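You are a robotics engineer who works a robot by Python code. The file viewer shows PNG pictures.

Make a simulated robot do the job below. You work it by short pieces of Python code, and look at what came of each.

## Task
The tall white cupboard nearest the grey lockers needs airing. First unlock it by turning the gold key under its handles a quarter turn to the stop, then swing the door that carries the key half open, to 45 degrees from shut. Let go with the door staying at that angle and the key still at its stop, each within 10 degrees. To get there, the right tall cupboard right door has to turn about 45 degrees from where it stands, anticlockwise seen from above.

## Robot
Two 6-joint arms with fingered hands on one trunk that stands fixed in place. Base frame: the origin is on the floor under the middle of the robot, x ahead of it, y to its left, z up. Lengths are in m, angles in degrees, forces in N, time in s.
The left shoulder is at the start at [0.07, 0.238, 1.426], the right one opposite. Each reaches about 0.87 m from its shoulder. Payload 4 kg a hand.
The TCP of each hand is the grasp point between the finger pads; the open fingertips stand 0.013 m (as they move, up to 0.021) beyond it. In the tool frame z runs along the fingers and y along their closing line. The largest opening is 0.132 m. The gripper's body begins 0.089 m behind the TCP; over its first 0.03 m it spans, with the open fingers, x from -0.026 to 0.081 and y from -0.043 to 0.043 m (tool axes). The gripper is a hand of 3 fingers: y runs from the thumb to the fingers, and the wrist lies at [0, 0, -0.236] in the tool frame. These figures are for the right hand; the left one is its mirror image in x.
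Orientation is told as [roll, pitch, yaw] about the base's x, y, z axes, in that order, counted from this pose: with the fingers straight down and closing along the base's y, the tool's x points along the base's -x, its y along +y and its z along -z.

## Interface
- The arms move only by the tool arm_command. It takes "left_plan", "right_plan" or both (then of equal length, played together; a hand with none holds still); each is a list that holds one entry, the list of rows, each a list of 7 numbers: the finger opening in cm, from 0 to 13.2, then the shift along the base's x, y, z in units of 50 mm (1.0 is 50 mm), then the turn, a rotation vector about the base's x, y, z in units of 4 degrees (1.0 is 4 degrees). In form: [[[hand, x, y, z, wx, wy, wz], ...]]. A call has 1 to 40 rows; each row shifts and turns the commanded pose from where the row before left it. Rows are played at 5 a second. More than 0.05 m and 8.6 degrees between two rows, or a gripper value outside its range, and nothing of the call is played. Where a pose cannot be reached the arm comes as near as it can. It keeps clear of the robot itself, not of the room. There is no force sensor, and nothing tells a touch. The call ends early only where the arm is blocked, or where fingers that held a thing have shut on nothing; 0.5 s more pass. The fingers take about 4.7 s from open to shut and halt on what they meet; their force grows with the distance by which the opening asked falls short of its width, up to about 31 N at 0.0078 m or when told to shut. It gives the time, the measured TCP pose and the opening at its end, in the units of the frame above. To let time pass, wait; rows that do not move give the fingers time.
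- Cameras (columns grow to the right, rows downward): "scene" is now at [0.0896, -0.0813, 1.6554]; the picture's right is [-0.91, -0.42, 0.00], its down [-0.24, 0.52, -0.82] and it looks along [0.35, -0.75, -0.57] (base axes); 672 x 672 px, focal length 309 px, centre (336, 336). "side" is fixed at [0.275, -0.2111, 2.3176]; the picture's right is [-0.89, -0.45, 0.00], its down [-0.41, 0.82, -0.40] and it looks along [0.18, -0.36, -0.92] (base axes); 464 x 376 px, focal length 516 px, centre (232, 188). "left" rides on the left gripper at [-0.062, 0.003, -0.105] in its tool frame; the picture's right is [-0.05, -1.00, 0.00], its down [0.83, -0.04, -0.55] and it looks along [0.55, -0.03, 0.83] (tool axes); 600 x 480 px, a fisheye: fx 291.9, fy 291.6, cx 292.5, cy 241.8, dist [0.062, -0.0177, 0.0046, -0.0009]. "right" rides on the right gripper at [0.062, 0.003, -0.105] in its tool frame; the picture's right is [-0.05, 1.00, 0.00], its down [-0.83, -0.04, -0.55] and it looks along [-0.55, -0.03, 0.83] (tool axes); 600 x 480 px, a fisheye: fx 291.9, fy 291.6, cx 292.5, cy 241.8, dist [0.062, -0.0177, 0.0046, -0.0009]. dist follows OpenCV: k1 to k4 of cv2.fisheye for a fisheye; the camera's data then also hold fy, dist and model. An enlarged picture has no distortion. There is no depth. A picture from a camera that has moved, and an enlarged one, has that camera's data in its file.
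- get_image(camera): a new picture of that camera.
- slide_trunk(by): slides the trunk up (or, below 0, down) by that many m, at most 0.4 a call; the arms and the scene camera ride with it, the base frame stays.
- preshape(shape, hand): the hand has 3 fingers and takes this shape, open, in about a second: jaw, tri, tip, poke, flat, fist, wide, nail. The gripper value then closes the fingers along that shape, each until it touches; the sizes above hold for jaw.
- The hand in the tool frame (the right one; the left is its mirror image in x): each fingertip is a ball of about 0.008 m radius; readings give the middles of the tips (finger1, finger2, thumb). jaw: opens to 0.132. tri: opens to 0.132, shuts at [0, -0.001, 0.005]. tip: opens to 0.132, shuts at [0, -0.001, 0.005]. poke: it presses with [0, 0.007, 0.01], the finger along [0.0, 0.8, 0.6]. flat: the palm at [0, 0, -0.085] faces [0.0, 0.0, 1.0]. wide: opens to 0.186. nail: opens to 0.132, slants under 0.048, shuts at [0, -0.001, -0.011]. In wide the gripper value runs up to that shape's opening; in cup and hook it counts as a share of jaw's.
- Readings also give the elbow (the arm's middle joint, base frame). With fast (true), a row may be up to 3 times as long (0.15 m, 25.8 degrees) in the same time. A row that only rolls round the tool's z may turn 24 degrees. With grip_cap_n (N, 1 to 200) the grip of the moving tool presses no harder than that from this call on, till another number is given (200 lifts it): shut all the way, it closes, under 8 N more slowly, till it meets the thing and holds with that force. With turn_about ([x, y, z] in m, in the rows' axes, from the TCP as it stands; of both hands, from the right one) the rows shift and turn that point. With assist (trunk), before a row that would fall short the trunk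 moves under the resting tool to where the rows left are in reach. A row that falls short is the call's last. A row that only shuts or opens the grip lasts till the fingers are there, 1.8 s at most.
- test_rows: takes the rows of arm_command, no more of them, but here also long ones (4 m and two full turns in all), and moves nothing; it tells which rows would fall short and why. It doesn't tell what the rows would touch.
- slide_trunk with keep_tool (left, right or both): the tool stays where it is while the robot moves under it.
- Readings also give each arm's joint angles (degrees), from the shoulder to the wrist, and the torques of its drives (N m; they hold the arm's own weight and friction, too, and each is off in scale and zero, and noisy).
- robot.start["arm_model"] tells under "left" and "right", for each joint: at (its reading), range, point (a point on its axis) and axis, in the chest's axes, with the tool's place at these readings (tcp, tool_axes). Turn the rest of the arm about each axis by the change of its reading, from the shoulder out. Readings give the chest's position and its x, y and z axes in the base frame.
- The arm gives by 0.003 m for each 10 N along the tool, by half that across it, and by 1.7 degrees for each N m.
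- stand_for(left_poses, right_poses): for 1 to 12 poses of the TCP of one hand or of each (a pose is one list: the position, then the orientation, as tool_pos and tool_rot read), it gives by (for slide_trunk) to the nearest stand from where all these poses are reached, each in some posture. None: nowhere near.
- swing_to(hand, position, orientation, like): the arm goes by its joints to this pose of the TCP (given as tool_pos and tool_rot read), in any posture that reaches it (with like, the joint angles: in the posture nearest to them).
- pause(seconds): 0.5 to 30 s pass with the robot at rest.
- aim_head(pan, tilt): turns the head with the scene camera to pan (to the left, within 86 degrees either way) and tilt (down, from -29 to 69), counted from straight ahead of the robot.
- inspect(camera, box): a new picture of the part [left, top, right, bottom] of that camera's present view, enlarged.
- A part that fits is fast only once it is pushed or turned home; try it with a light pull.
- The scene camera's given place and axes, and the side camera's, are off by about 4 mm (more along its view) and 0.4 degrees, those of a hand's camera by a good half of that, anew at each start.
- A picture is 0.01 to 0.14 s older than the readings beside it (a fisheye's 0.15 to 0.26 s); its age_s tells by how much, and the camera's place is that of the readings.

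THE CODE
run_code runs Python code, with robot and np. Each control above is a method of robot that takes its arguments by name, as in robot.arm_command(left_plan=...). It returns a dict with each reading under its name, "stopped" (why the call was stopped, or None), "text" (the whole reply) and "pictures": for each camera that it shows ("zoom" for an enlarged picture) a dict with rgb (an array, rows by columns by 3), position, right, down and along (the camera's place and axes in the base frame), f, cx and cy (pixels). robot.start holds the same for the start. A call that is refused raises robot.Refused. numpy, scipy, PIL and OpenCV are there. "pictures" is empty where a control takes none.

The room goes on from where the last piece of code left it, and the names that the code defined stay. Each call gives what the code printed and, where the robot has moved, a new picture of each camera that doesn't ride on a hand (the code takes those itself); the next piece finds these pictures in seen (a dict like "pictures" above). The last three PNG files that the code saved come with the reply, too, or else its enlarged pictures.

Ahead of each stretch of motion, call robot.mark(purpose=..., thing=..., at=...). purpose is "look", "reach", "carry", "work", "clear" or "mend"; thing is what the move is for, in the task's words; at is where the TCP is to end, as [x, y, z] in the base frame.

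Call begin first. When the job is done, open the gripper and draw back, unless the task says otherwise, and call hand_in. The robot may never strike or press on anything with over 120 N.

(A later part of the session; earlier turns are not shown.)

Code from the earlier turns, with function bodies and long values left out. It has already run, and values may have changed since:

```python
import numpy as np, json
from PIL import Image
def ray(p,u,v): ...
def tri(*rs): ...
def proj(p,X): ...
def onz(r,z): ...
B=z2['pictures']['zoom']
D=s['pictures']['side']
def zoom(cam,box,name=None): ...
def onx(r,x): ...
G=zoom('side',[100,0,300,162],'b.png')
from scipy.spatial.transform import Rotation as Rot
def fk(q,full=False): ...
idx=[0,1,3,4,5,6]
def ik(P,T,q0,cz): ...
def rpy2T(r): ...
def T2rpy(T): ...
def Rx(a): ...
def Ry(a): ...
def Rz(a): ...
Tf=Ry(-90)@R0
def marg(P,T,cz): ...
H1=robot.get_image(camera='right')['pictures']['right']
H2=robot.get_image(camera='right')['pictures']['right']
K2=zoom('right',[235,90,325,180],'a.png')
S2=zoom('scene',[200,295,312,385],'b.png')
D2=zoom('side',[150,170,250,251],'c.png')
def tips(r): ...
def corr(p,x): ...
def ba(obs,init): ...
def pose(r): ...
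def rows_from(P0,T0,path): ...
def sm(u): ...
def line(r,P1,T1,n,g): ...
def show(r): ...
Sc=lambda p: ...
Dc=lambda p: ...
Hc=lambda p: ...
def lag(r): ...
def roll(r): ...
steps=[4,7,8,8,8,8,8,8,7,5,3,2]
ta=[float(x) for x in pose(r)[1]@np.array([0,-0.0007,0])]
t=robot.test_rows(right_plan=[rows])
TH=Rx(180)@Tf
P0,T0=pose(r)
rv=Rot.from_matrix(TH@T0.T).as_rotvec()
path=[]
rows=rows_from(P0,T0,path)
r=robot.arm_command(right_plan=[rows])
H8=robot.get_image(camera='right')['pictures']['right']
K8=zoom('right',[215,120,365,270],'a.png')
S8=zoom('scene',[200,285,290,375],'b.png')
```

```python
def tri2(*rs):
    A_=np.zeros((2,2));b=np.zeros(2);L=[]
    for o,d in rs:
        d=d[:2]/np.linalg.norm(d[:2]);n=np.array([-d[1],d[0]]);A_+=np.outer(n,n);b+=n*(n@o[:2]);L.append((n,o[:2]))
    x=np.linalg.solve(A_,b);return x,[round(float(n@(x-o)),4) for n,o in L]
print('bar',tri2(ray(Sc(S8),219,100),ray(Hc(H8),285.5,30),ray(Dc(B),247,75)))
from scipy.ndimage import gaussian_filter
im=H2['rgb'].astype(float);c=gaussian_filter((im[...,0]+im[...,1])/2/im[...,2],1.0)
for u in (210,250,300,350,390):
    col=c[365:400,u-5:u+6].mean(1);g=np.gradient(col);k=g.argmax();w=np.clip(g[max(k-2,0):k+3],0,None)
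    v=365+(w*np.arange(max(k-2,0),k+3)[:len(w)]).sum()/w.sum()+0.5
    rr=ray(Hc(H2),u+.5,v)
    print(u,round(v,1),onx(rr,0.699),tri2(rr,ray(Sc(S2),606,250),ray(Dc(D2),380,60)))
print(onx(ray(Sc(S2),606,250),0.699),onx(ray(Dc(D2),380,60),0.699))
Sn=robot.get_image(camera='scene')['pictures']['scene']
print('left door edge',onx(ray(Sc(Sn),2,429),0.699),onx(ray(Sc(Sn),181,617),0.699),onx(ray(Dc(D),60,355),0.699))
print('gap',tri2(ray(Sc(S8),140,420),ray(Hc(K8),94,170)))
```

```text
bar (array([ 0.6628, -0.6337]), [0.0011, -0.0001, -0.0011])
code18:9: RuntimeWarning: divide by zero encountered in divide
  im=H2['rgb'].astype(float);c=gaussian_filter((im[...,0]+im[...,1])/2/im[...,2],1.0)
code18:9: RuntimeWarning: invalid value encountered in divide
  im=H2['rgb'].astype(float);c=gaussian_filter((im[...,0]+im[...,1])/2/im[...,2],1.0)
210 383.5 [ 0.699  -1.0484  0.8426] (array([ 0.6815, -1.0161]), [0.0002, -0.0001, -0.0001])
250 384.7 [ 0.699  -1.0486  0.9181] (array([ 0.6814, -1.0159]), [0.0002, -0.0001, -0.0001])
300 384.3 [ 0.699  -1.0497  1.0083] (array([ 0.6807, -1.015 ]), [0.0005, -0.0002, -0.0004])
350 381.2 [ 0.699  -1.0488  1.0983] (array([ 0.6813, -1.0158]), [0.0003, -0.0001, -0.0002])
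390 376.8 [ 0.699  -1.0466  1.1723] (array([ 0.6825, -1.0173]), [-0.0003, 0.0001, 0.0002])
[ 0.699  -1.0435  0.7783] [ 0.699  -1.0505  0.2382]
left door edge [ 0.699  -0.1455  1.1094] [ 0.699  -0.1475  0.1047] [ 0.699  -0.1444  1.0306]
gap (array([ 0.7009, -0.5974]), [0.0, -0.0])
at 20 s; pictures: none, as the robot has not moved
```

```python
bar=np.array([0.6635,-0.634,1.11]);hinge=np.array([0.705,-1.048,0])
def hp(a): return hinge+Rz(a)@(bar-hinge)
def yawof(a): return 5*sm(min(a/20,1))
def arcpose(a):
    T=Rz(yawof(a))@TH;return hp(a)+0.003*T[:,2],T
G0=arcpose(0)[0]
robot.mark(purpose='reach',thing='handle of the right tall cupboard right door',at=[float(x) for x in G0])
r=robot.slide_trunk(by=0.075);show(r)
P0,T0=pose(r)
n=7;path=[]
for k in range(1,n+1):
    u=k/n;d=G0-P0
    path.append((3.2,P0+d*np.array([sm(u),sm(u),sm(min(1,u*1.3))]),TH))
rows=rows_from(P0,T0,path+[(3.2,*arcpose(a)) for a in np.arange(3,46,3)])
t=robot.test_rows(right_plan=[rows]);print(t['text'])
if 'fall short' not in t['text']:
    r=robot.arm_command(right_plan=[rows[:n]]);show(r)
H9=robot.get_image(camera='right')['pictures']['right'];Image.fromarray(H9['rgb']).save('c.png')
S9=zoom('scene',[190,275,280,365],'b.png')
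D9=zoom('side',[135,140,235,221],'a.png')
```

```text
stopped None
  time_s 21.3
  right_tool_pos [0.6296, -0.6341, 1.0834]
  right_tool_rot [-149.3, 89.6, 30.8]
  right_grip_width 0.033
  right_fingertips [[0.0116, 0.0244, 0.0059], [-0.0122, 0.0239, 0.0056], [0.0004, -0.0249, 0.004]]
  right_joint angles [6.6, 51.6, 0.0, 59.7, -10.7, 26.9, 151.3]
  right_joint torques [7.97, 13.33, 0.26, 4.77, 0.38, 0.48, -0.07]
  chest position [0.0022, -0.0, 1.3612]
every row is in reach
right fingertips at the last pose, as now bent (base frame): [[0.394, -0.808, 1.122], [0.393, -0.808, 1.098], [0.388, -0.759, 1.11]]
stopped None
  time_s 23.1
  right_tool_pos [0.6662, -0.6332, 1.1096]
  right_tool_rot [-30.1, 89.9, 149.9]
  right_grip_width 0.033
  right_fingertips [[0.0116, 0.0244, 0.0059], [-0.0122, 0.0239, 0.0056], [0.0004, -0.0249, 0.004]]
  right_joint angles [16.1, 49.4, 0.0, 56.1, -28.6, 26.1, 164.4]
  right_joint torques [9.87, 11.95, 0.16, 5.15, 0.3, 0.29, 0.0]
  chest position [0.002, -0.0005, 1.3612]
at 23 s; pictures: scene, side, c.png, b.png, a.png
```

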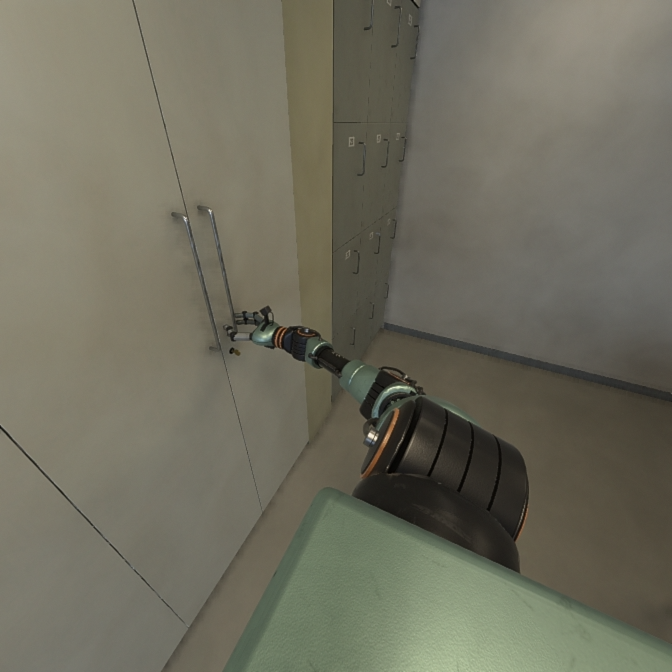

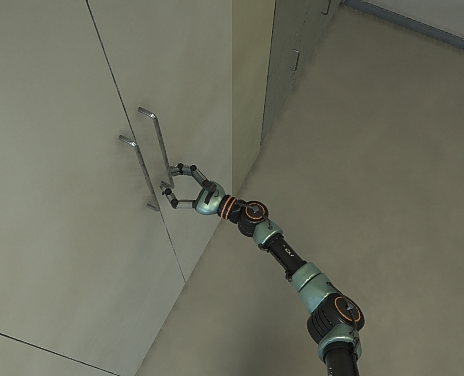

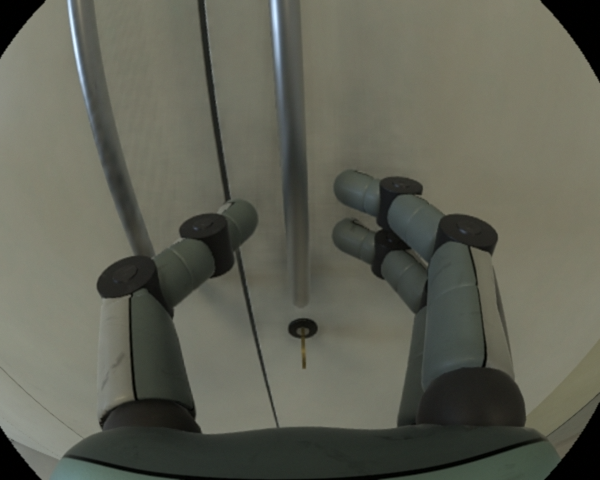

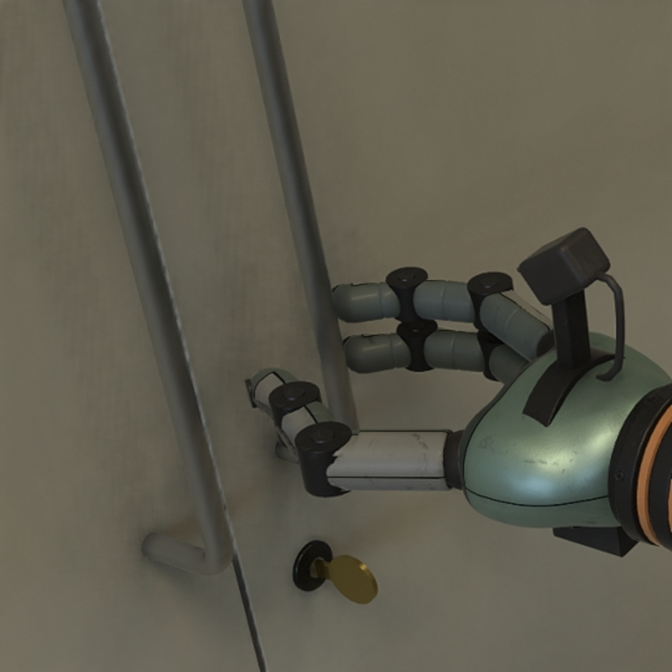

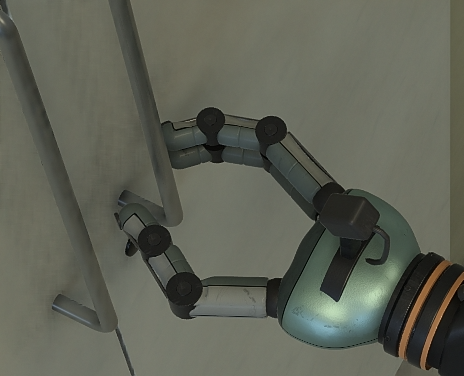

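```python
print('bar',tri2(ray(Sc(S9),299,200),ray(Hc(H9),293,150),ray(Dc(D9),145,100)))
r=robot.arm_command(right_plan=[[[0,0,0,0,0,0,0]]],grip_cap_n=22);show(r)
K10=zoom('right',[200,120,400,380],'a.png')
robot.mark(purpose='work',thing='right tall cupboard right door',at=[float(x) for x in arcpose(45)[0]])
def arcrows(a0,angs): return rows_from(*arcpose(a0),[(0,*arcpose(a)) for a in angs])
r=robot.arm_command(right_plan=[arcrows(0,[0.2,0.6,1.3,2.1,3])]);show(r)
K11=zoom('right',[200,120,400,380],'b.png')
D11=zoom('side',[135,140,235,221],'c.png')
```

```text
bar (array([ 0.663 , -0.6343]), [0.0005, -0.0, -0.0005])
stopped None
  time_s 25.1
  right_tool_pos [0.6703, -0.6314, 1.1097]
  right_tool_rot [-48.8, 89.9, 131.3]
  right_grip_width 0.0
  right_fingertips [[0.0127, 0.004, 0.0036], [-0.0115, 0.0041, 0.0028], [-0.0008, -0.0039, 0.0024]]
  right_joint angles [16.4, 49.2, 0.0, 56.1, -29.0, 26.2, 164.6]
  right_joint torques [8.82, 13.42, 0.33, 3.39, 0.37, -0.01, -0.01]
  chest position [0.0044, 0.0004, 1.361]
stopped None
  time_s 26.6
  right_tool_pos [0.6667, -0.632, 1.1102]
  right_tool_rot [-94.8, 89.8, 85.6]
  right_grip_width 0.0
  right_fingertips [[0.0117, 0.0057, 0.0066], [-0.0117, 0.0063, 0.0064], [-0.0001, -0.0055, 0.0026]]
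  right_joint angles [10.9, 52.4, 0.0, 60.9, -20.2, 24.5, 160.6]
  right_joint torques [-2.38, 18.11, 0.14, -2.59, 0.78, 0.2, -0.1]
  chest position [0.0193, -0.0014, 1.3605]
at 27 s; pictures: scene, side, a.png, b.png, c.png
```

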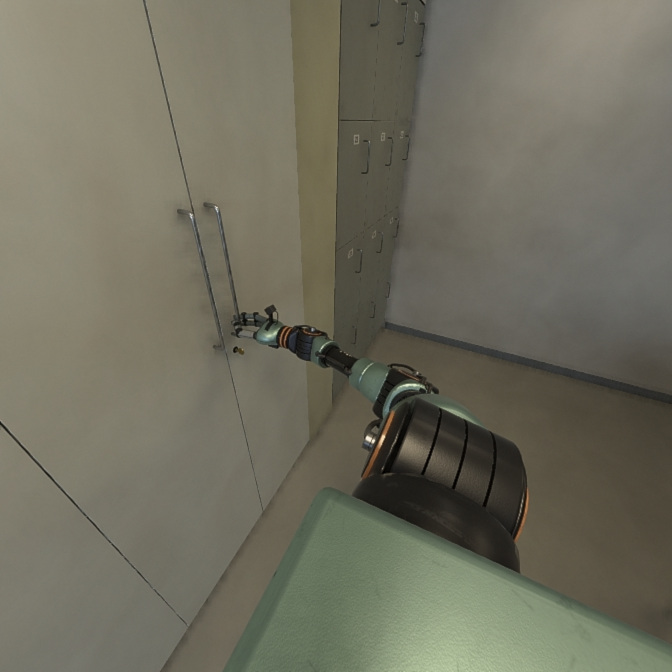

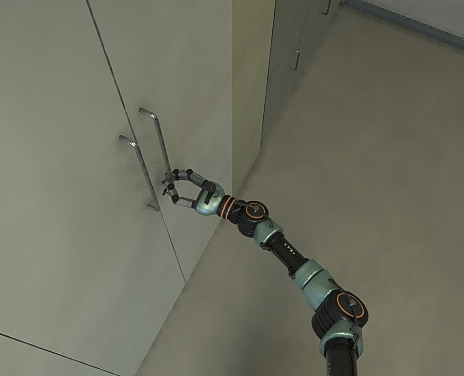

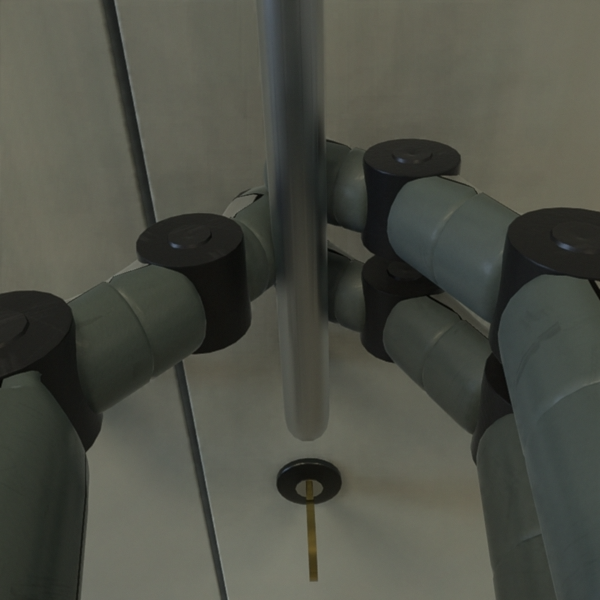

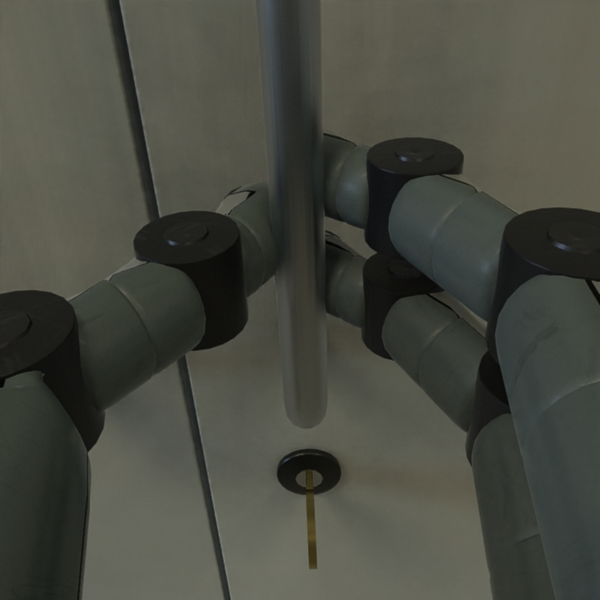

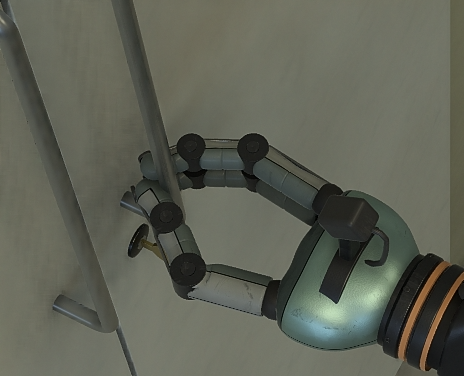

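```python
r11=r
def jac(q):
    q=np.array(q,float);P,T=fk(q);J=np.zeros((6,7))
    for i in idx:
        q2=q.copy();q2[i]+=0.01;P2,T2_=fk(q2)
        J[:3,i]=(P2-P)/np.radians(.01);J[3:,i]=Rot.from_matrix(T2_@T.T).as_rotvec()/np.radians(.01)
    return J
def force(q,dt):
    J=jac(q)[:3][:,idx];w=1/np.array([1,1,.6,.15,.15,.1])
    F=np.linalg.lstsq(J.T*w[:,None],np.array(dt)[idx]*w,rcond=None)[0];return F,np.array(dt)[idx]-J.T@F
base=np.array([9.87,11.95,0.16,5.15,0.3,0.29,0.0]);base2=np.array([8.68,12.33,0.06,4.5,0.4,0.5,-0.08])
print(force([16.4,49.2,0,56.1,-29,26.2,164.6],np.array([8.82,13.42,0.33,3.39,0.37,-0.01,-0.01])-base))
print(force(r['right_joint angles'],np.array(r['right_joint torques'])-base2))
Bn=zoom('side',[130,155,200,225],'a.png')
Gn=zoom('side',[110,90,180,147],'b.png')
Kn=zoom('right',[230,290,330,390],'c.png')
G2=zoom('side',[100,0,300,162])
import cv2
def shift(a,b,box):
    l,t,rr,bb=box
    g=lambda p:cv2.cvtColor(p['rgb'],cv2.COLOR_RGB2GRAY).astype(np.float32)[t:bb,l:rr]
    W=np.eye(2,3,dtype=np.float32)
    return cv2.findTransformECC(g(a),g(b),W,cv2.MOTION_TRANSLATION)[1][:,2]
print('R handle',shift(G,G2,(80,235,145,300)),'L handle',shift(G,G2,(35,305,100,370)),G['f'])
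```

```text
(array([-6.9365, -1.5558,  0.3139]), array([ 0.4813, -0.0556, -0.3066, -0.007 ,  0.027 , -0.01  ]))
(array([-50.1067,  -2.6756,   2.4746]), array([-0.4313,  0.1295,  0.2802,  0.0068, -0.0252, -0.0199]))
R handle [2.105  0.8392] L handle [0.7879 0.3417] 1198.3
at 27 s; pictures: a.png, b.png, c.png
```

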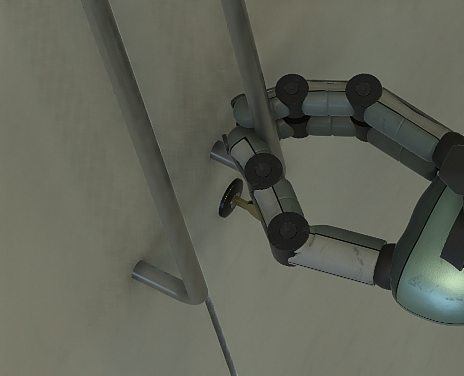

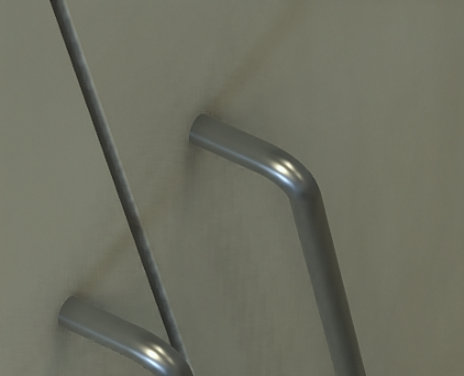

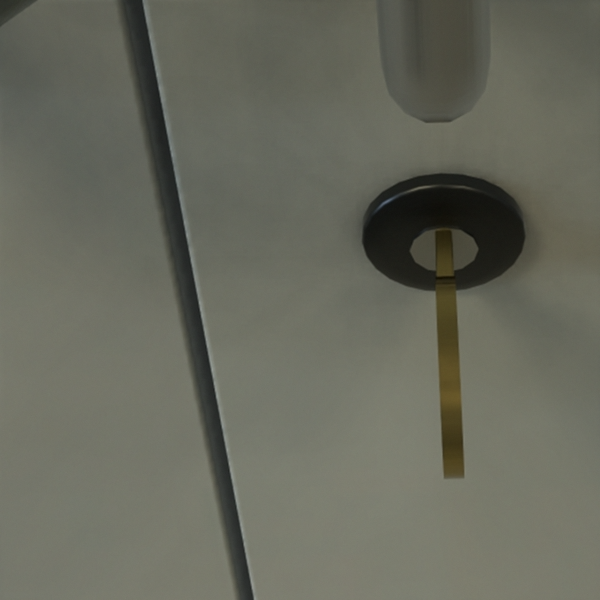

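```python
for n,p,uv in (('H9',H9,(302.5,327.5)),('K10',K10,(309,481)),('K11',K11,(309.5,471.5)),('Kn',Kn,(444,232))):
    print(n,onz(ray(Hc(p),*uv),1.0015))
print('lock',shift(B,Bn,(210,185,232,222)),'Lroot',shift(B,Bn,(120,250,180,305)))
robot.mark(purpose='mend',thing='right tall cupboard right door',at=[float(x) for x in arcpose(0)[0]])
r=robot.arm_command(right_plan=[arcrows(3,[2.2,1.2,0.4,0])]);show(r)
print(force(r['right_joint angles'],np.array(r['right_joint torques'])-base))
Bm=zoom('side',[130,155,200,225],'a.png');G3=zoom('side',[100,0,300,162])
print('lock',shift(B,Bm,(210,185,232,222)),'R handle',shift(G,G3,(80,235,145,300)))
K12=zoom('right',[230,290,330,390],'c.png')
```

```text
H9 [ 0.697  -0.634   1.0015]
K10 [ 0.6951 -0.6337  1.0015]
K11 [ 0.6958 -0.6332  1.0015]
Kn [ 0.6957 -0.6331  1.0015]
lock [3.5847 1.3929] Lroot [1.3314 0.4967]
stopped None
  time_s 27.7
  right_tool_pos [0.6694, -0.6305, 1.1098]
  right_tool_rot [-90.3, 90.0, 90.0]
  right_grip_width 0.0
  right_fingertips [[0.0115, 0.0041, 0.0033], [-0.012, 0.0036, 0.0035], [0.0001, -0.0038, 0.0021]]
  right_joint angles [16.4, 49.2, 0.0, 56.2, -29.0, 26.2, 164.6]
  right_joint torques [8.53, 14.37, 0.06, 2.96, 0.57, 0.07, -0.03]
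  chest position [0.0052, 0.0004, 1.3606]
(array([-12.3548,  -1.7107,   1.853 ]), array([ 0.6069, -0.3506, -0.4625,  0.0313,  0.0352, -0.0299]))
lock [3.4204 1.5838] R handle [2.0667 0.828 ]
at 28 s; pictures: scene, side, a.png, c.png
```

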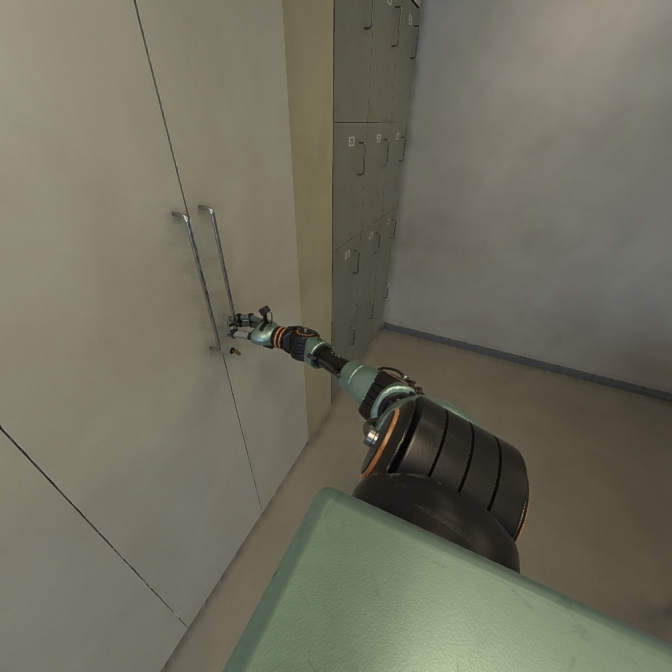

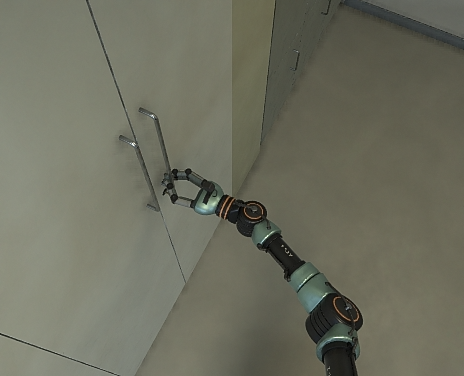

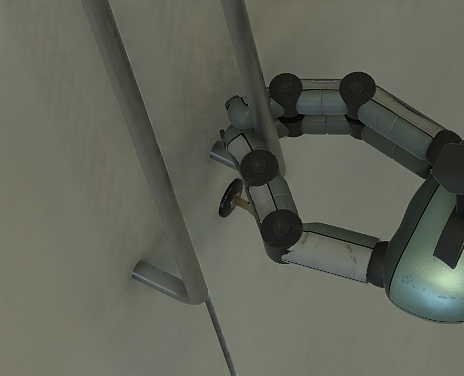

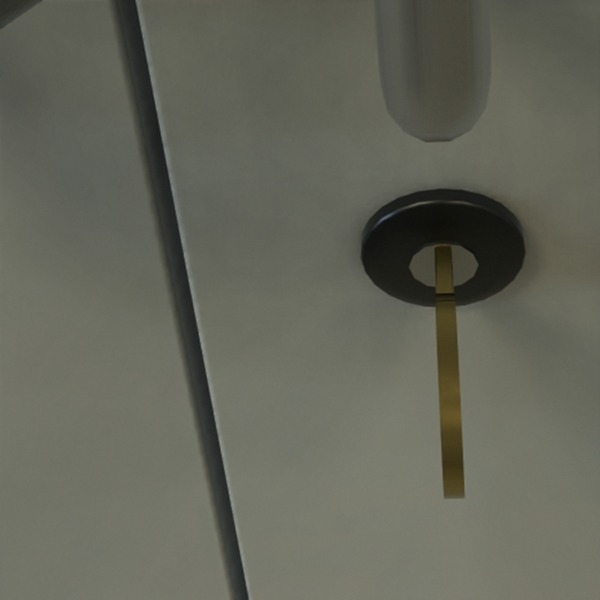

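```python
print('locker',shift(G,G3,(395,100,464,180)),'pillar edge',shift(G,G3,(340,300,420,376)),'L handle',shift(G,G3,(35,305,70,340)),'R',shift(G,G3,(80,235,145,300)))
print('D9->D11 L root',shift(D9,D11,(40,285,100,335)),'L bar top',shift(D9,D11,(0,0,50,60)))
D2b=zoom('side',[150,170,250,251]);print('D2 L corner',shift(D2,D2b,(0,150,45,200)))
D12=zoom('side',[135,140,235,221]);print('D9->now L root',shift(D9,D12,(40,285,100,335)))
def boost(p,name,g=2.5):
    Image.fromarray(np.clip(255*(p['rgb']/255.*g)**0.8,0,255).astype(np.uint8)).save(name)
boost(zoom('right',[215,270,305,370]),'a.png',2)
boost(K2,'b.png',2)
boost(K8,'c.png',2)
```

```text
locker [ 0.0183 -0.017 ] pillar edge [0.0061 0.0064] L handle [0.585  0.2732] R [2.0667 0.828 ]
D9->D11 L root [1.1383 0.5304] L bar top [1.4373 1.3582]
D2 L corner [0.7907 0.1956]
D9->now L root [0.9037 0.4129]
at 28 s; pictures: a.png, b.png, c.png
```

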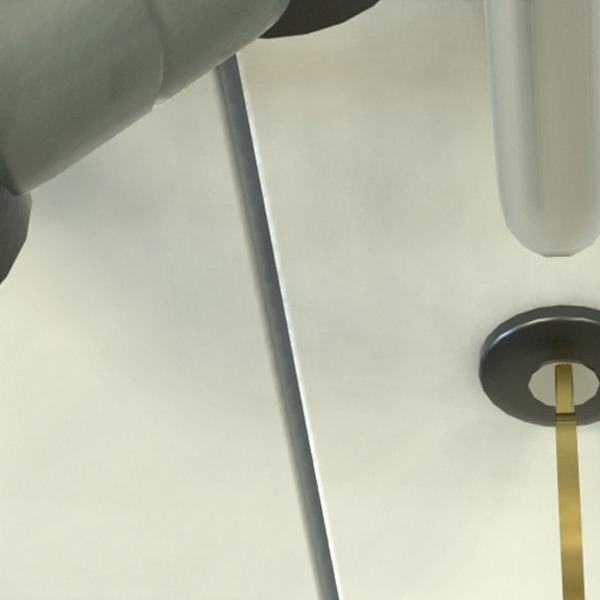

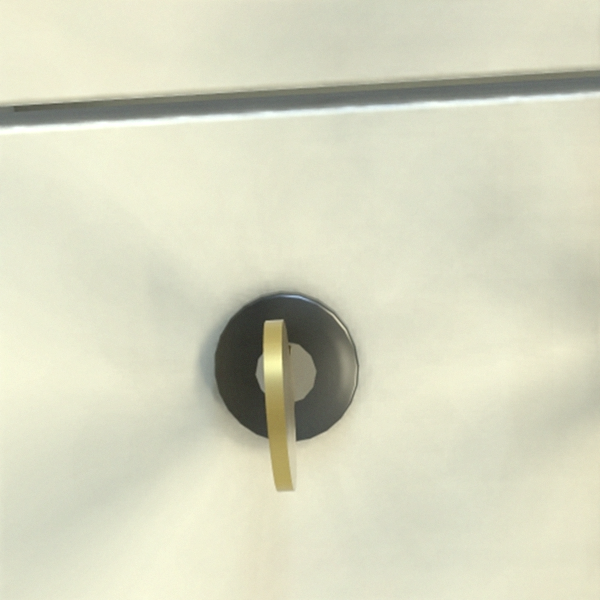

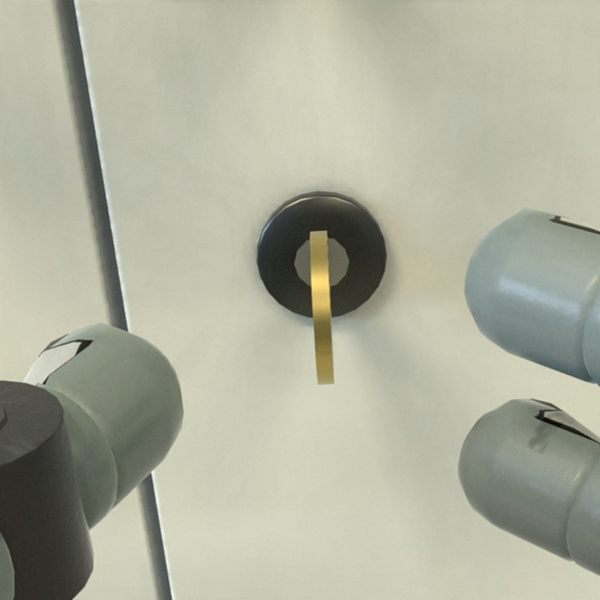

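```python
G4=zoom('side',[100,0,300,162])
for nm,g in (('50N',G2),('12N',G3),('now',G4)):
    print(nm,'Lroot',shift(G,g,(35,305,70,340)),'Rroot',shift(G,g,(80,238,115,275)),'R',shift(G,g,(80,235,145,300)))
def edge_shift(a,b,box,ch=None):
    l,t,rr,bb=box
    f=lambda p:gaussian_filter(p['rgb'].astype(float).mean(2) if ch is None else p['rgb'].astype(float)[...,ch],1.0)
    ia,ib=f(a),f(b);gx=np.gradient((ia+ib)/2,axis=1)[t:bb,l:rr].ravel();ia=ia[t:bb,l:rr].ravel();ib=ib[t:bb,l:rr].ravel()
    return np.linalg.lstsq(np.c_[-gx,ia,np.ones_like(ia)],ib-ia,rcond=None)[0][0]
for g in (G2,G3,G4): print('hinge edge',edge_shift(G,g,(298,0,315,370),2),'gap',edge_shift(G,g,(0,100,75,290)))
Dn=robot.get_image(camera='side')['pictures']['side']
print('far gap',edge_shift(D,Dn,(0,325,115,376)),'mid gap',edge_shift(D,Dn,(80,0,125,100)))
def diff(a,b,name,k=6):
    ia=a['rgb'].astype(float).mean(2);ib=b['rgb'].astype(float).mean(2);ib*=np.median(ia)/np.median(ib)
    Image.fromarray(np.clip(128+k*(ib-ia),0,255).astype(np.uint8)).resize((928,752)).save(name)
diff(D,Dn,'a.png');diff(G,G2,'b.png');diff(G2,G4,'c.png')
```

```text
50N Lroot [0.6091 0.2823] Rroot [1.9533 0.9622] R [2.105  0.8392]
12N Lroot [0.585  0.2732] Rroot [1.9395 0.9321] R [2.0667 0.828 ]
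now Lroot [0.5838 0.3099] Rroot [1.9137 0.9414] R [2.0633 0.8175]
hinge edge -0.010837219693860495 gap 1.2627119972636214
hinge edge -0.007561737704133829 gap 1.2566394981155493
hinge edge -0.02399394507778773 gap 1.2550352434517953
far gap -0.019130020186385717 mid gap 0.8003964758759908
at 28 s; pictures: a.png, b.png, c.png
```

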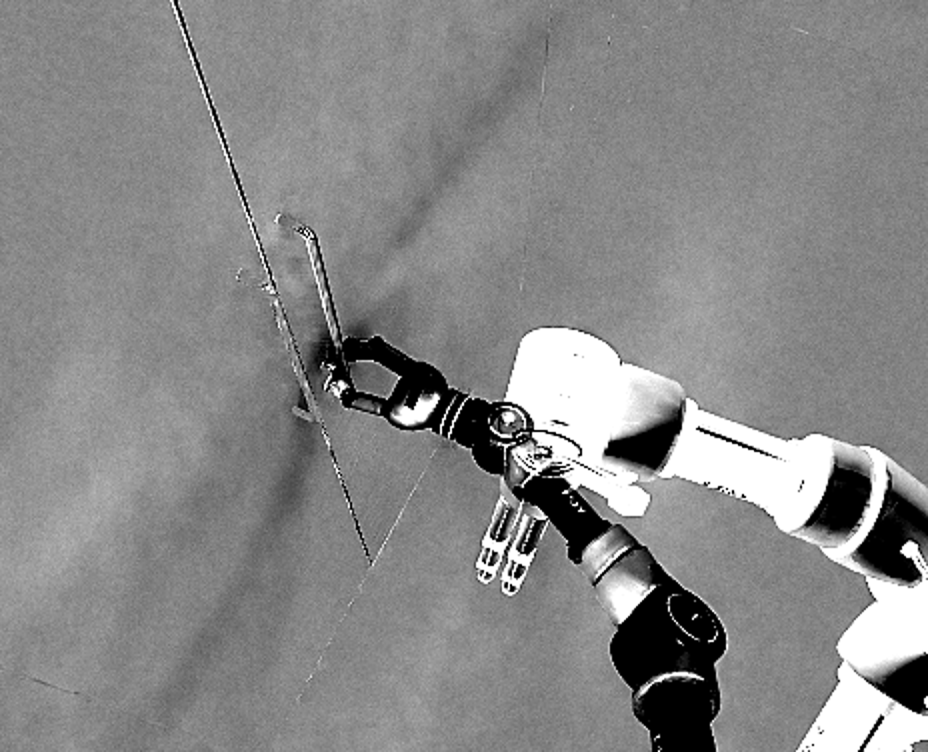

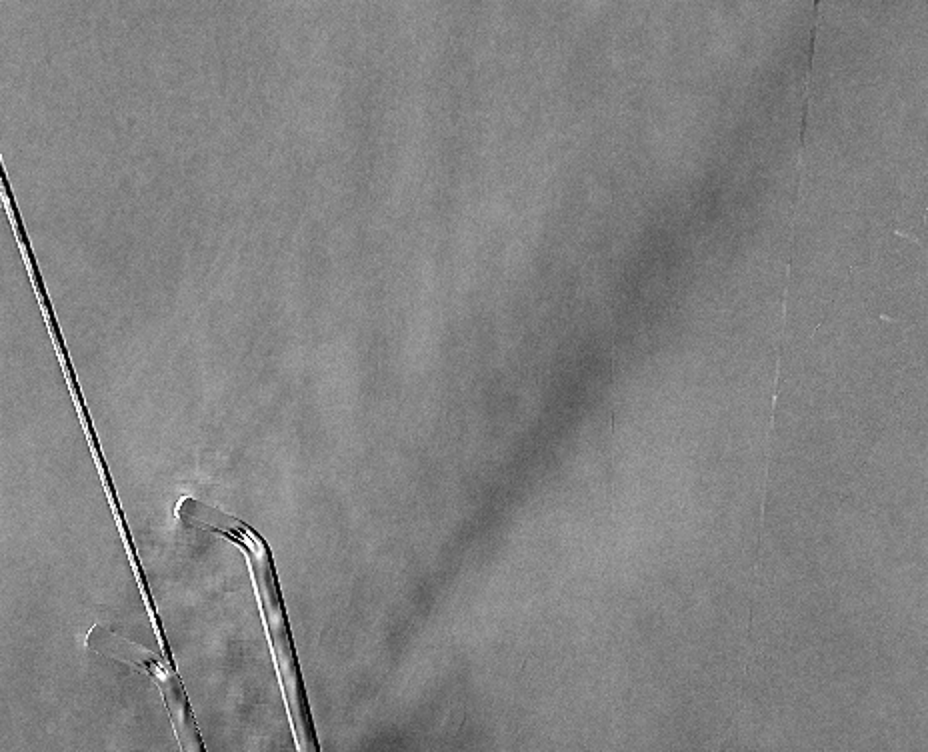

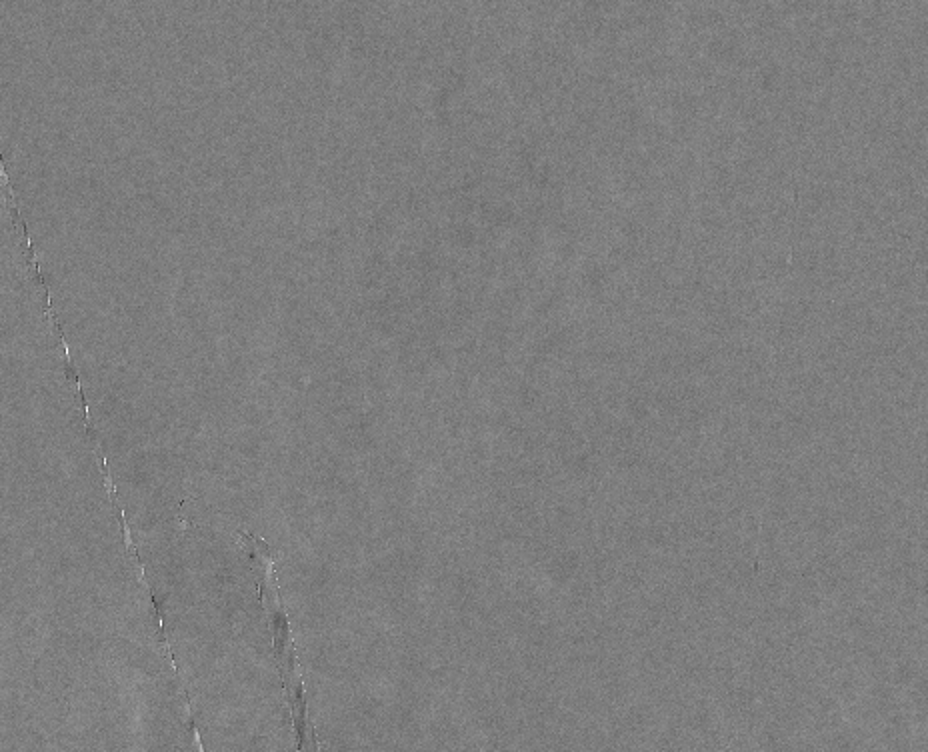

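```python
def rect(p,zs=(0.94,1.06),ys=(-0.607,-0.588),x=0.6995,sz=(1200,380)):
    pc=Hc(p);Z,Y=np.meshgrid(np.linspace(*zs,sz[0]),np.linspace(ys[1],ys[0],sz[1]))
    d=np.stack([np.full_like(Z,x),Y,Z],-1)-pc['position']
    xx,yy,zz=d@pc['right'],d@pc['down'],d@pc['along']
    u=pc['cx']+pc['f']*xx/zz-.5;v=pc['cy']+pc['f']*yy/zz-.5
    return cv2.remap(p['rgb'],u.astype(np.float32),v.astype(np.float32),cv2.INTER_CUBIC)
Kg=zoom('right',[225,290,295,360])
im=np.vstack([rect(K2),rect(K8),rect(Kg)])
Image.fromarray(np.clip(im.astype(float)*2.4,0,255).astype(np.uint8)).save('a.png')
L=robot.get_image(camera='left')['pictures']['left']
boost(H1,'b.png',1.3)
```

```text
at 28 s; pictures: a.png, b.png
```

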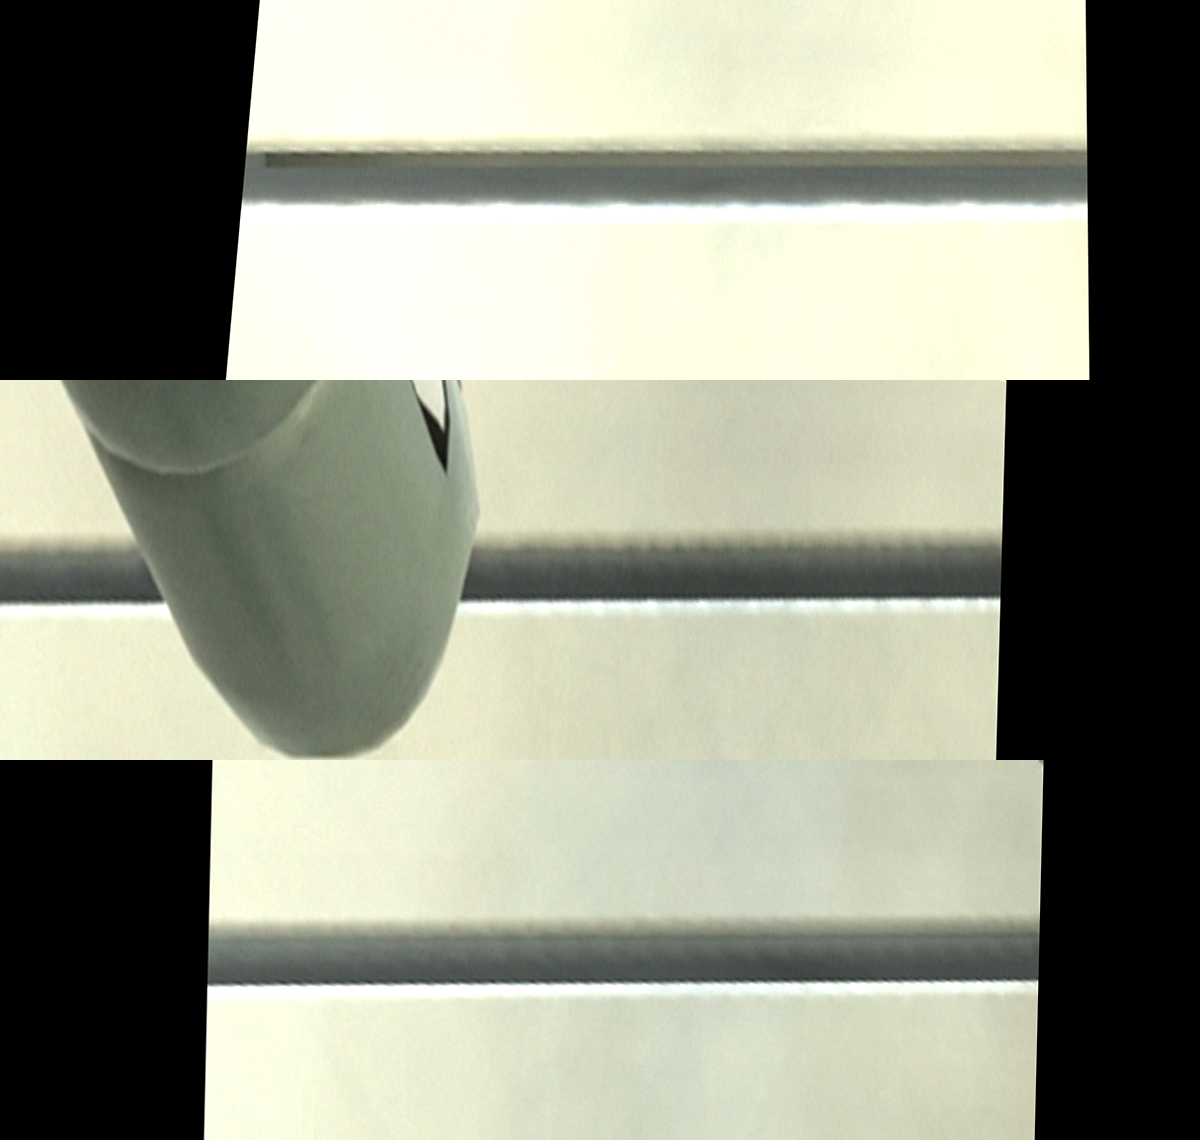

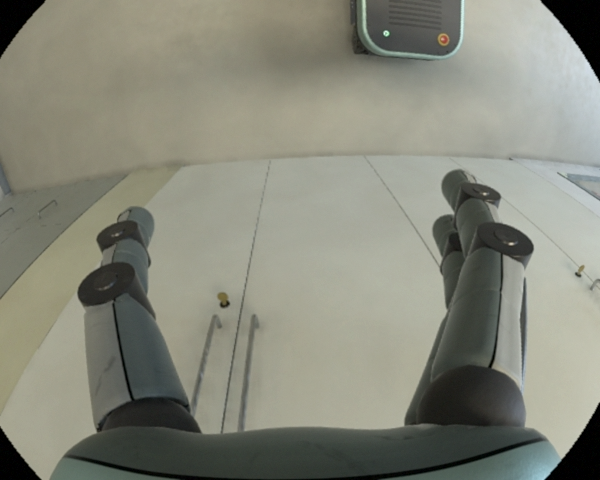

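```python
robot.mark(purpose='mend',thing='gold key and its bolt in the door gap',at=[0.628,-0.600,1.085])
P0,T0=arcpose(0)
W=[(0.6665,-0.634,1.11),(0.6665,-0.634,1.11),(0.6665,-0.634,1.11),(0.666,-0.634,1.11),(0.664,-0.634,1.11),(0.657,-0.634,1.109),(0.646,-0.634,1.107),(0.636,-0.631,1.103),(0.630,-0.623,1.097),(0.628,-0.612,1.091),(0.628,-0.603,1.087),(0.628,-0.600,1.085)]
rows=rows_from(P0,T0,[(3.2,np.array(w),TH) for w in W[2:]])
r=robot.arm_command(right_plan=[rows]);show(r)
H13=robot.get_image(camera='right')['pictures']['right'];Image.fromarray(H13['rgb']).save('a.png')
u,v=proj(Hc(H13),[0.70,-0.605,1.015]);print(u,v)
K13=zoom('right',[u-55,v-55,u+55,v+55]);boost(K13,'b.png',1.6)
```

```text
stopped None
  time_s 31.0
  right_tool_pos [0.6276, -0.6002, 1.0857]
  right_tool_rot [-29.6, 89.9, 150.5]
  right_grip_width 0.0323
  right_fingertips [[0.0115, 0.0244, 0.005], [-0.0124, 0.0237, 0.005], [0.0005, -0.0244, 0.0041]]
  right_joint angles [0.8, 52.3, 0.0, 70.0, -2.1, 19.5, 144.3]
  right_joint torques [7.86, 12.35, 0.12, 4.36, 0.11, 0.64, 0.01]
  chest position [0.0017, -0.0004, 1.3608]
306.7468484482295 252.05823572850434
at 31 s; pictures: scene, side, a.png, b.png
```

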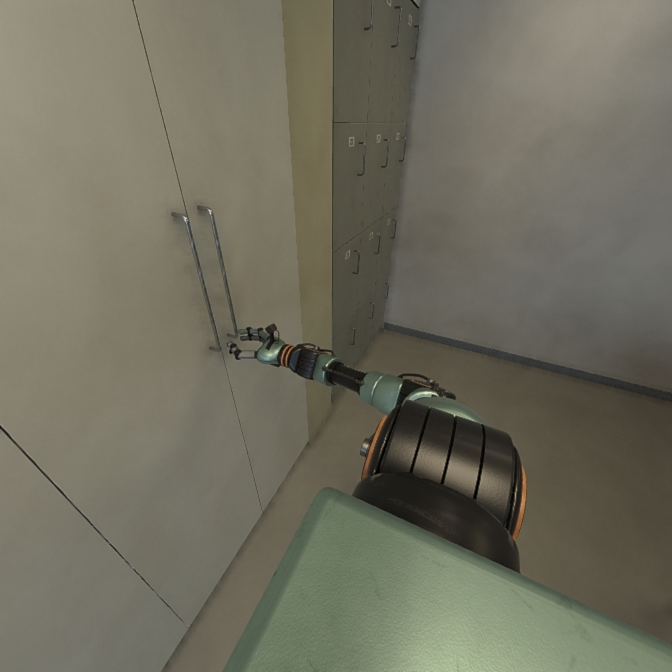

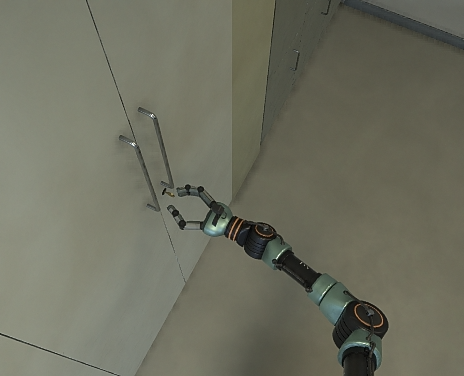

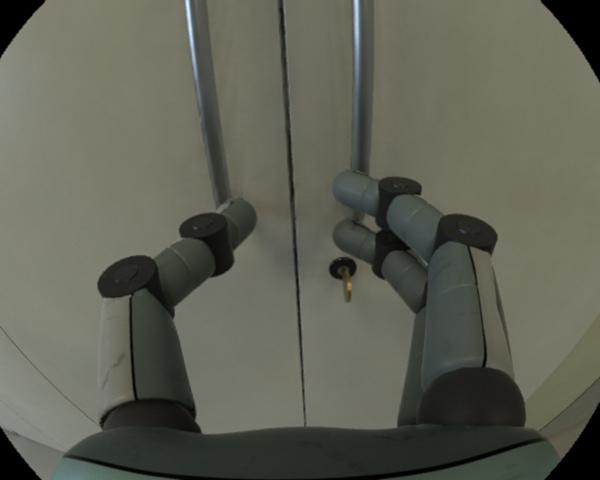

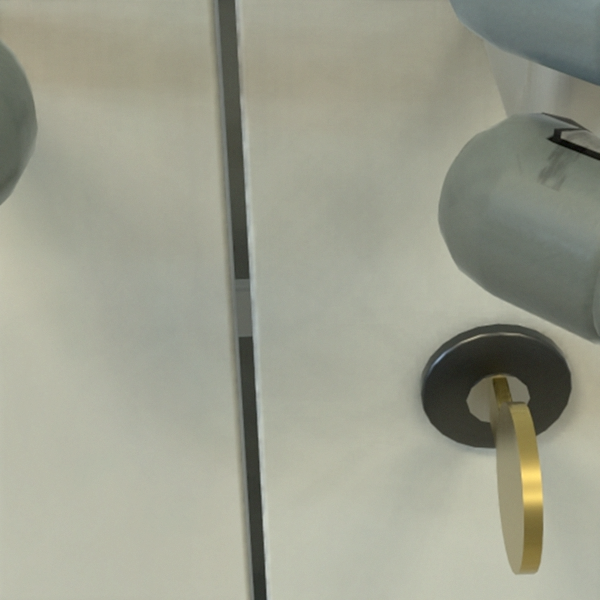

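```python
for uv in ((242,280),(243,289),(246,337),(260,598)):
    rr=ray(Hc(K13),*uv);print(uv,[onx(rr,x) for x in (0.718,0.725,0.74)])
print('K2 shelf',[onx(ray(Hc(K2),13,108),x) for x in (0.718,0.725,0.74)])
K14=zoom('right',[270,225,330,285]);boost(K14,'a.png',2)
K15=zoom('right',[245,270,355,380]);boost(K15,'b.png',2)
K16=zoom('right',[190,0,390,200]);boost(K16,'c.png',2)
G5=zoom('side',[100,0,300,162]);print('Lroot',shift(G,G5,(35,305,70,340)),'Rroot',shift(G,G5,(80,238,115,275)))
```

```text
(242, 280) [array([ 0.718 , -0.5965,  1.0057]), array([ 0.725 , -0.5964,  1.0007]), array([ 0.74  , -0.596 ,  0.9901])]
(243, 289) [array([ 0.718 , -0.5966,  1.004 ]), array([ 0.725 , -0.5964,  0.999 ]), array([ 0.74  , -0.5961,  0.9882])]
(246, 337) [array([ 0.718 , -0.5967,  0.9946]), array([ 0.725 , -0.5965,  0.9893]), array([ 0.74  , -0.5962,  0.9778])]
(260, 598) [array([ 0.718 , -0.5966,  0.9356]), array([ 0.725 , -0.5965,  0.9281]), array([ 0.74  , -0.5962,  0.9121])]
K2 shelf [array([ 0.718 , -0.5979,  0.9627]), array([ 0.725 , -0.5987,  0.9613]), array([ 0.74  , -0.6003,  0.9584])]
Lroot [0.5936 0.2785] Rroot [0.0078 0.0777]
at 31 s; pictures: a.png, b.png, c.png
```

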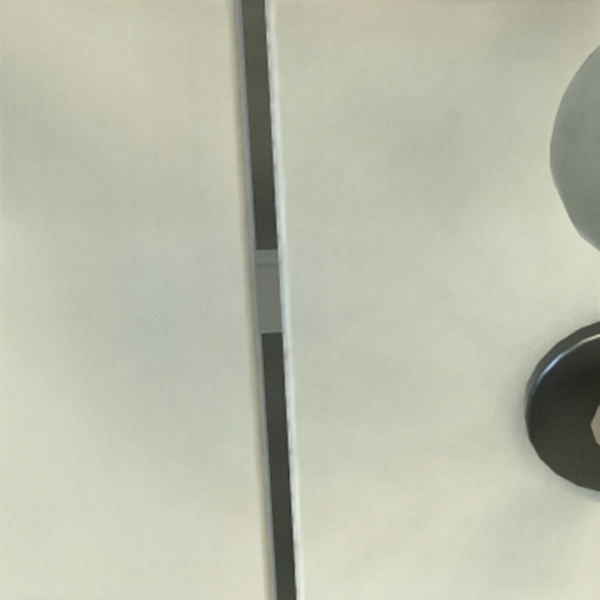

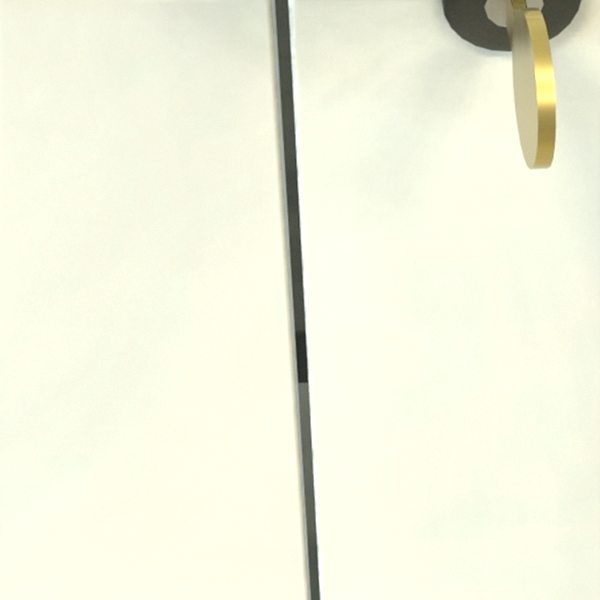

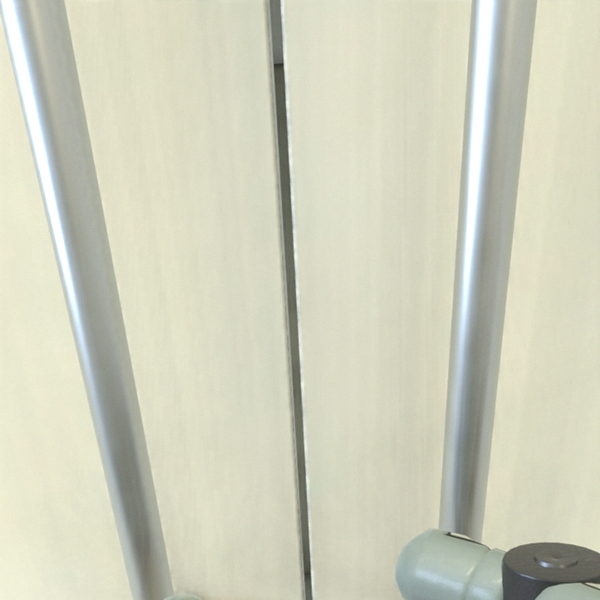

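```python
goal=np.array([0.6730,-0.6340,1.0015])
robot.mark(purpose='mend',thing='gold key',at=[float(x) for x in goal])
r=robot.slide_trunk(by=-0.083);show(r)
P0,T0=pose(r);d=goal-P0;n=9;path=[]
for k in range(1,n+1):
    u=k/n
    path.append((3.2 if k<6 else 1.6,P0+d*np.array([sm(max(0,(u-0.3)/0.7)),sm(min(1,u/0.62)),sm(min(1,u/0.62))]),TH))
rows=rows_from(P0,T0,path)
t=robot.test_rows(right_plan=[rows+[[1.6,0,0,0,-24,0,0]]*2]);print(t['text'])
assert 'fall short' not in t['text']
r=robot.arm_command(right_plan=[rows]);show(r)
P,T=pose(r);d=goal-P
if np.abs(d).max()<0.0012: d*=0
assert np.abs(d).max()<0.004
r=robot.arm_command(right_plan=[[[0,*map(float,d/0.05),0,0,0],[0,0,0,0,0,0,0]]],grip_cap_n=18);show(r)
K17=zoom('right',[215,140,365,290],'a.png')
```

```text
stopped None
  time_s 32.6
  right_tool_pos [0.6277, -0.6005, 1.0034]
  right_tool_rot [-20.0, 89.9, 159.9]
  right_grip_width 0.0323
  right_fingertips [[0.0115, 0.0244, 0.005], [-0.0124, 0.0237, 0.005], [0.0005, -0.0244, 0.0041]]
  right_joint angles [0.9, 52.6, 0.0, 70.0, -2.2, 19.5, 144.7]
  right_joint torques [8.45, 12.12, 0.24, 4.14, 0.13, 0.64, 0.0]
  chest position [0.0016, -0.0005, 1.2776]
every row is in reach
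right fingertips at the last pose, as now bent (base frame): [[0.678, -0.613, 0.984], [0.678, -0.608, 1.007], [0.677, -0.658, 1.006]]
stopped None
  time_s 34.8
  right_tool_pos [0.6738, -0.6327, 1.0012]
  right_tool_rot [-48.6, 89.9, 131.5]
  right_grip_width 0.0157
  right_fingertips [[0.012, 0.0157, 0.005], [-0.0129, 0.0166, 0.0057], [-0.0004, -0.0169, 0.0039]]
  right_joint angles [20.5, 45.7, 0.0, 48.5, -29.7, 30.4, 160.2]
  right_joint torques [10.12, 11.43, 0.19, 5.83, 0.34, 0.29, -0.01]
  chest position [0.0031, -0.0011, 1.2774]
stopped None
  time_s 35.7
  right_tool_pos [0.6724, -0.6347, 1.0015]
  right_tool_rot [-37.7, 89.8, 142.3]
  right_grip_width 0.0001
  right_fingertips [[0.0121, 0.0068, 0.006], [-0.0123, 0.0067, 0.006], [-0.0005, -0.0094, 0.0047]]
  right_joint angles [20.4, 45.9, 0.0, 48.4, -29.7, 30.5, 160.2]
  right_joint torques [10.61, 11.66, 0.16, 5.61, 0.46, 0.25, -0.07]
  chest position [0.0029, -0.0012, 1.2774]
at 36 s; pictures: scene, side, a.png
```

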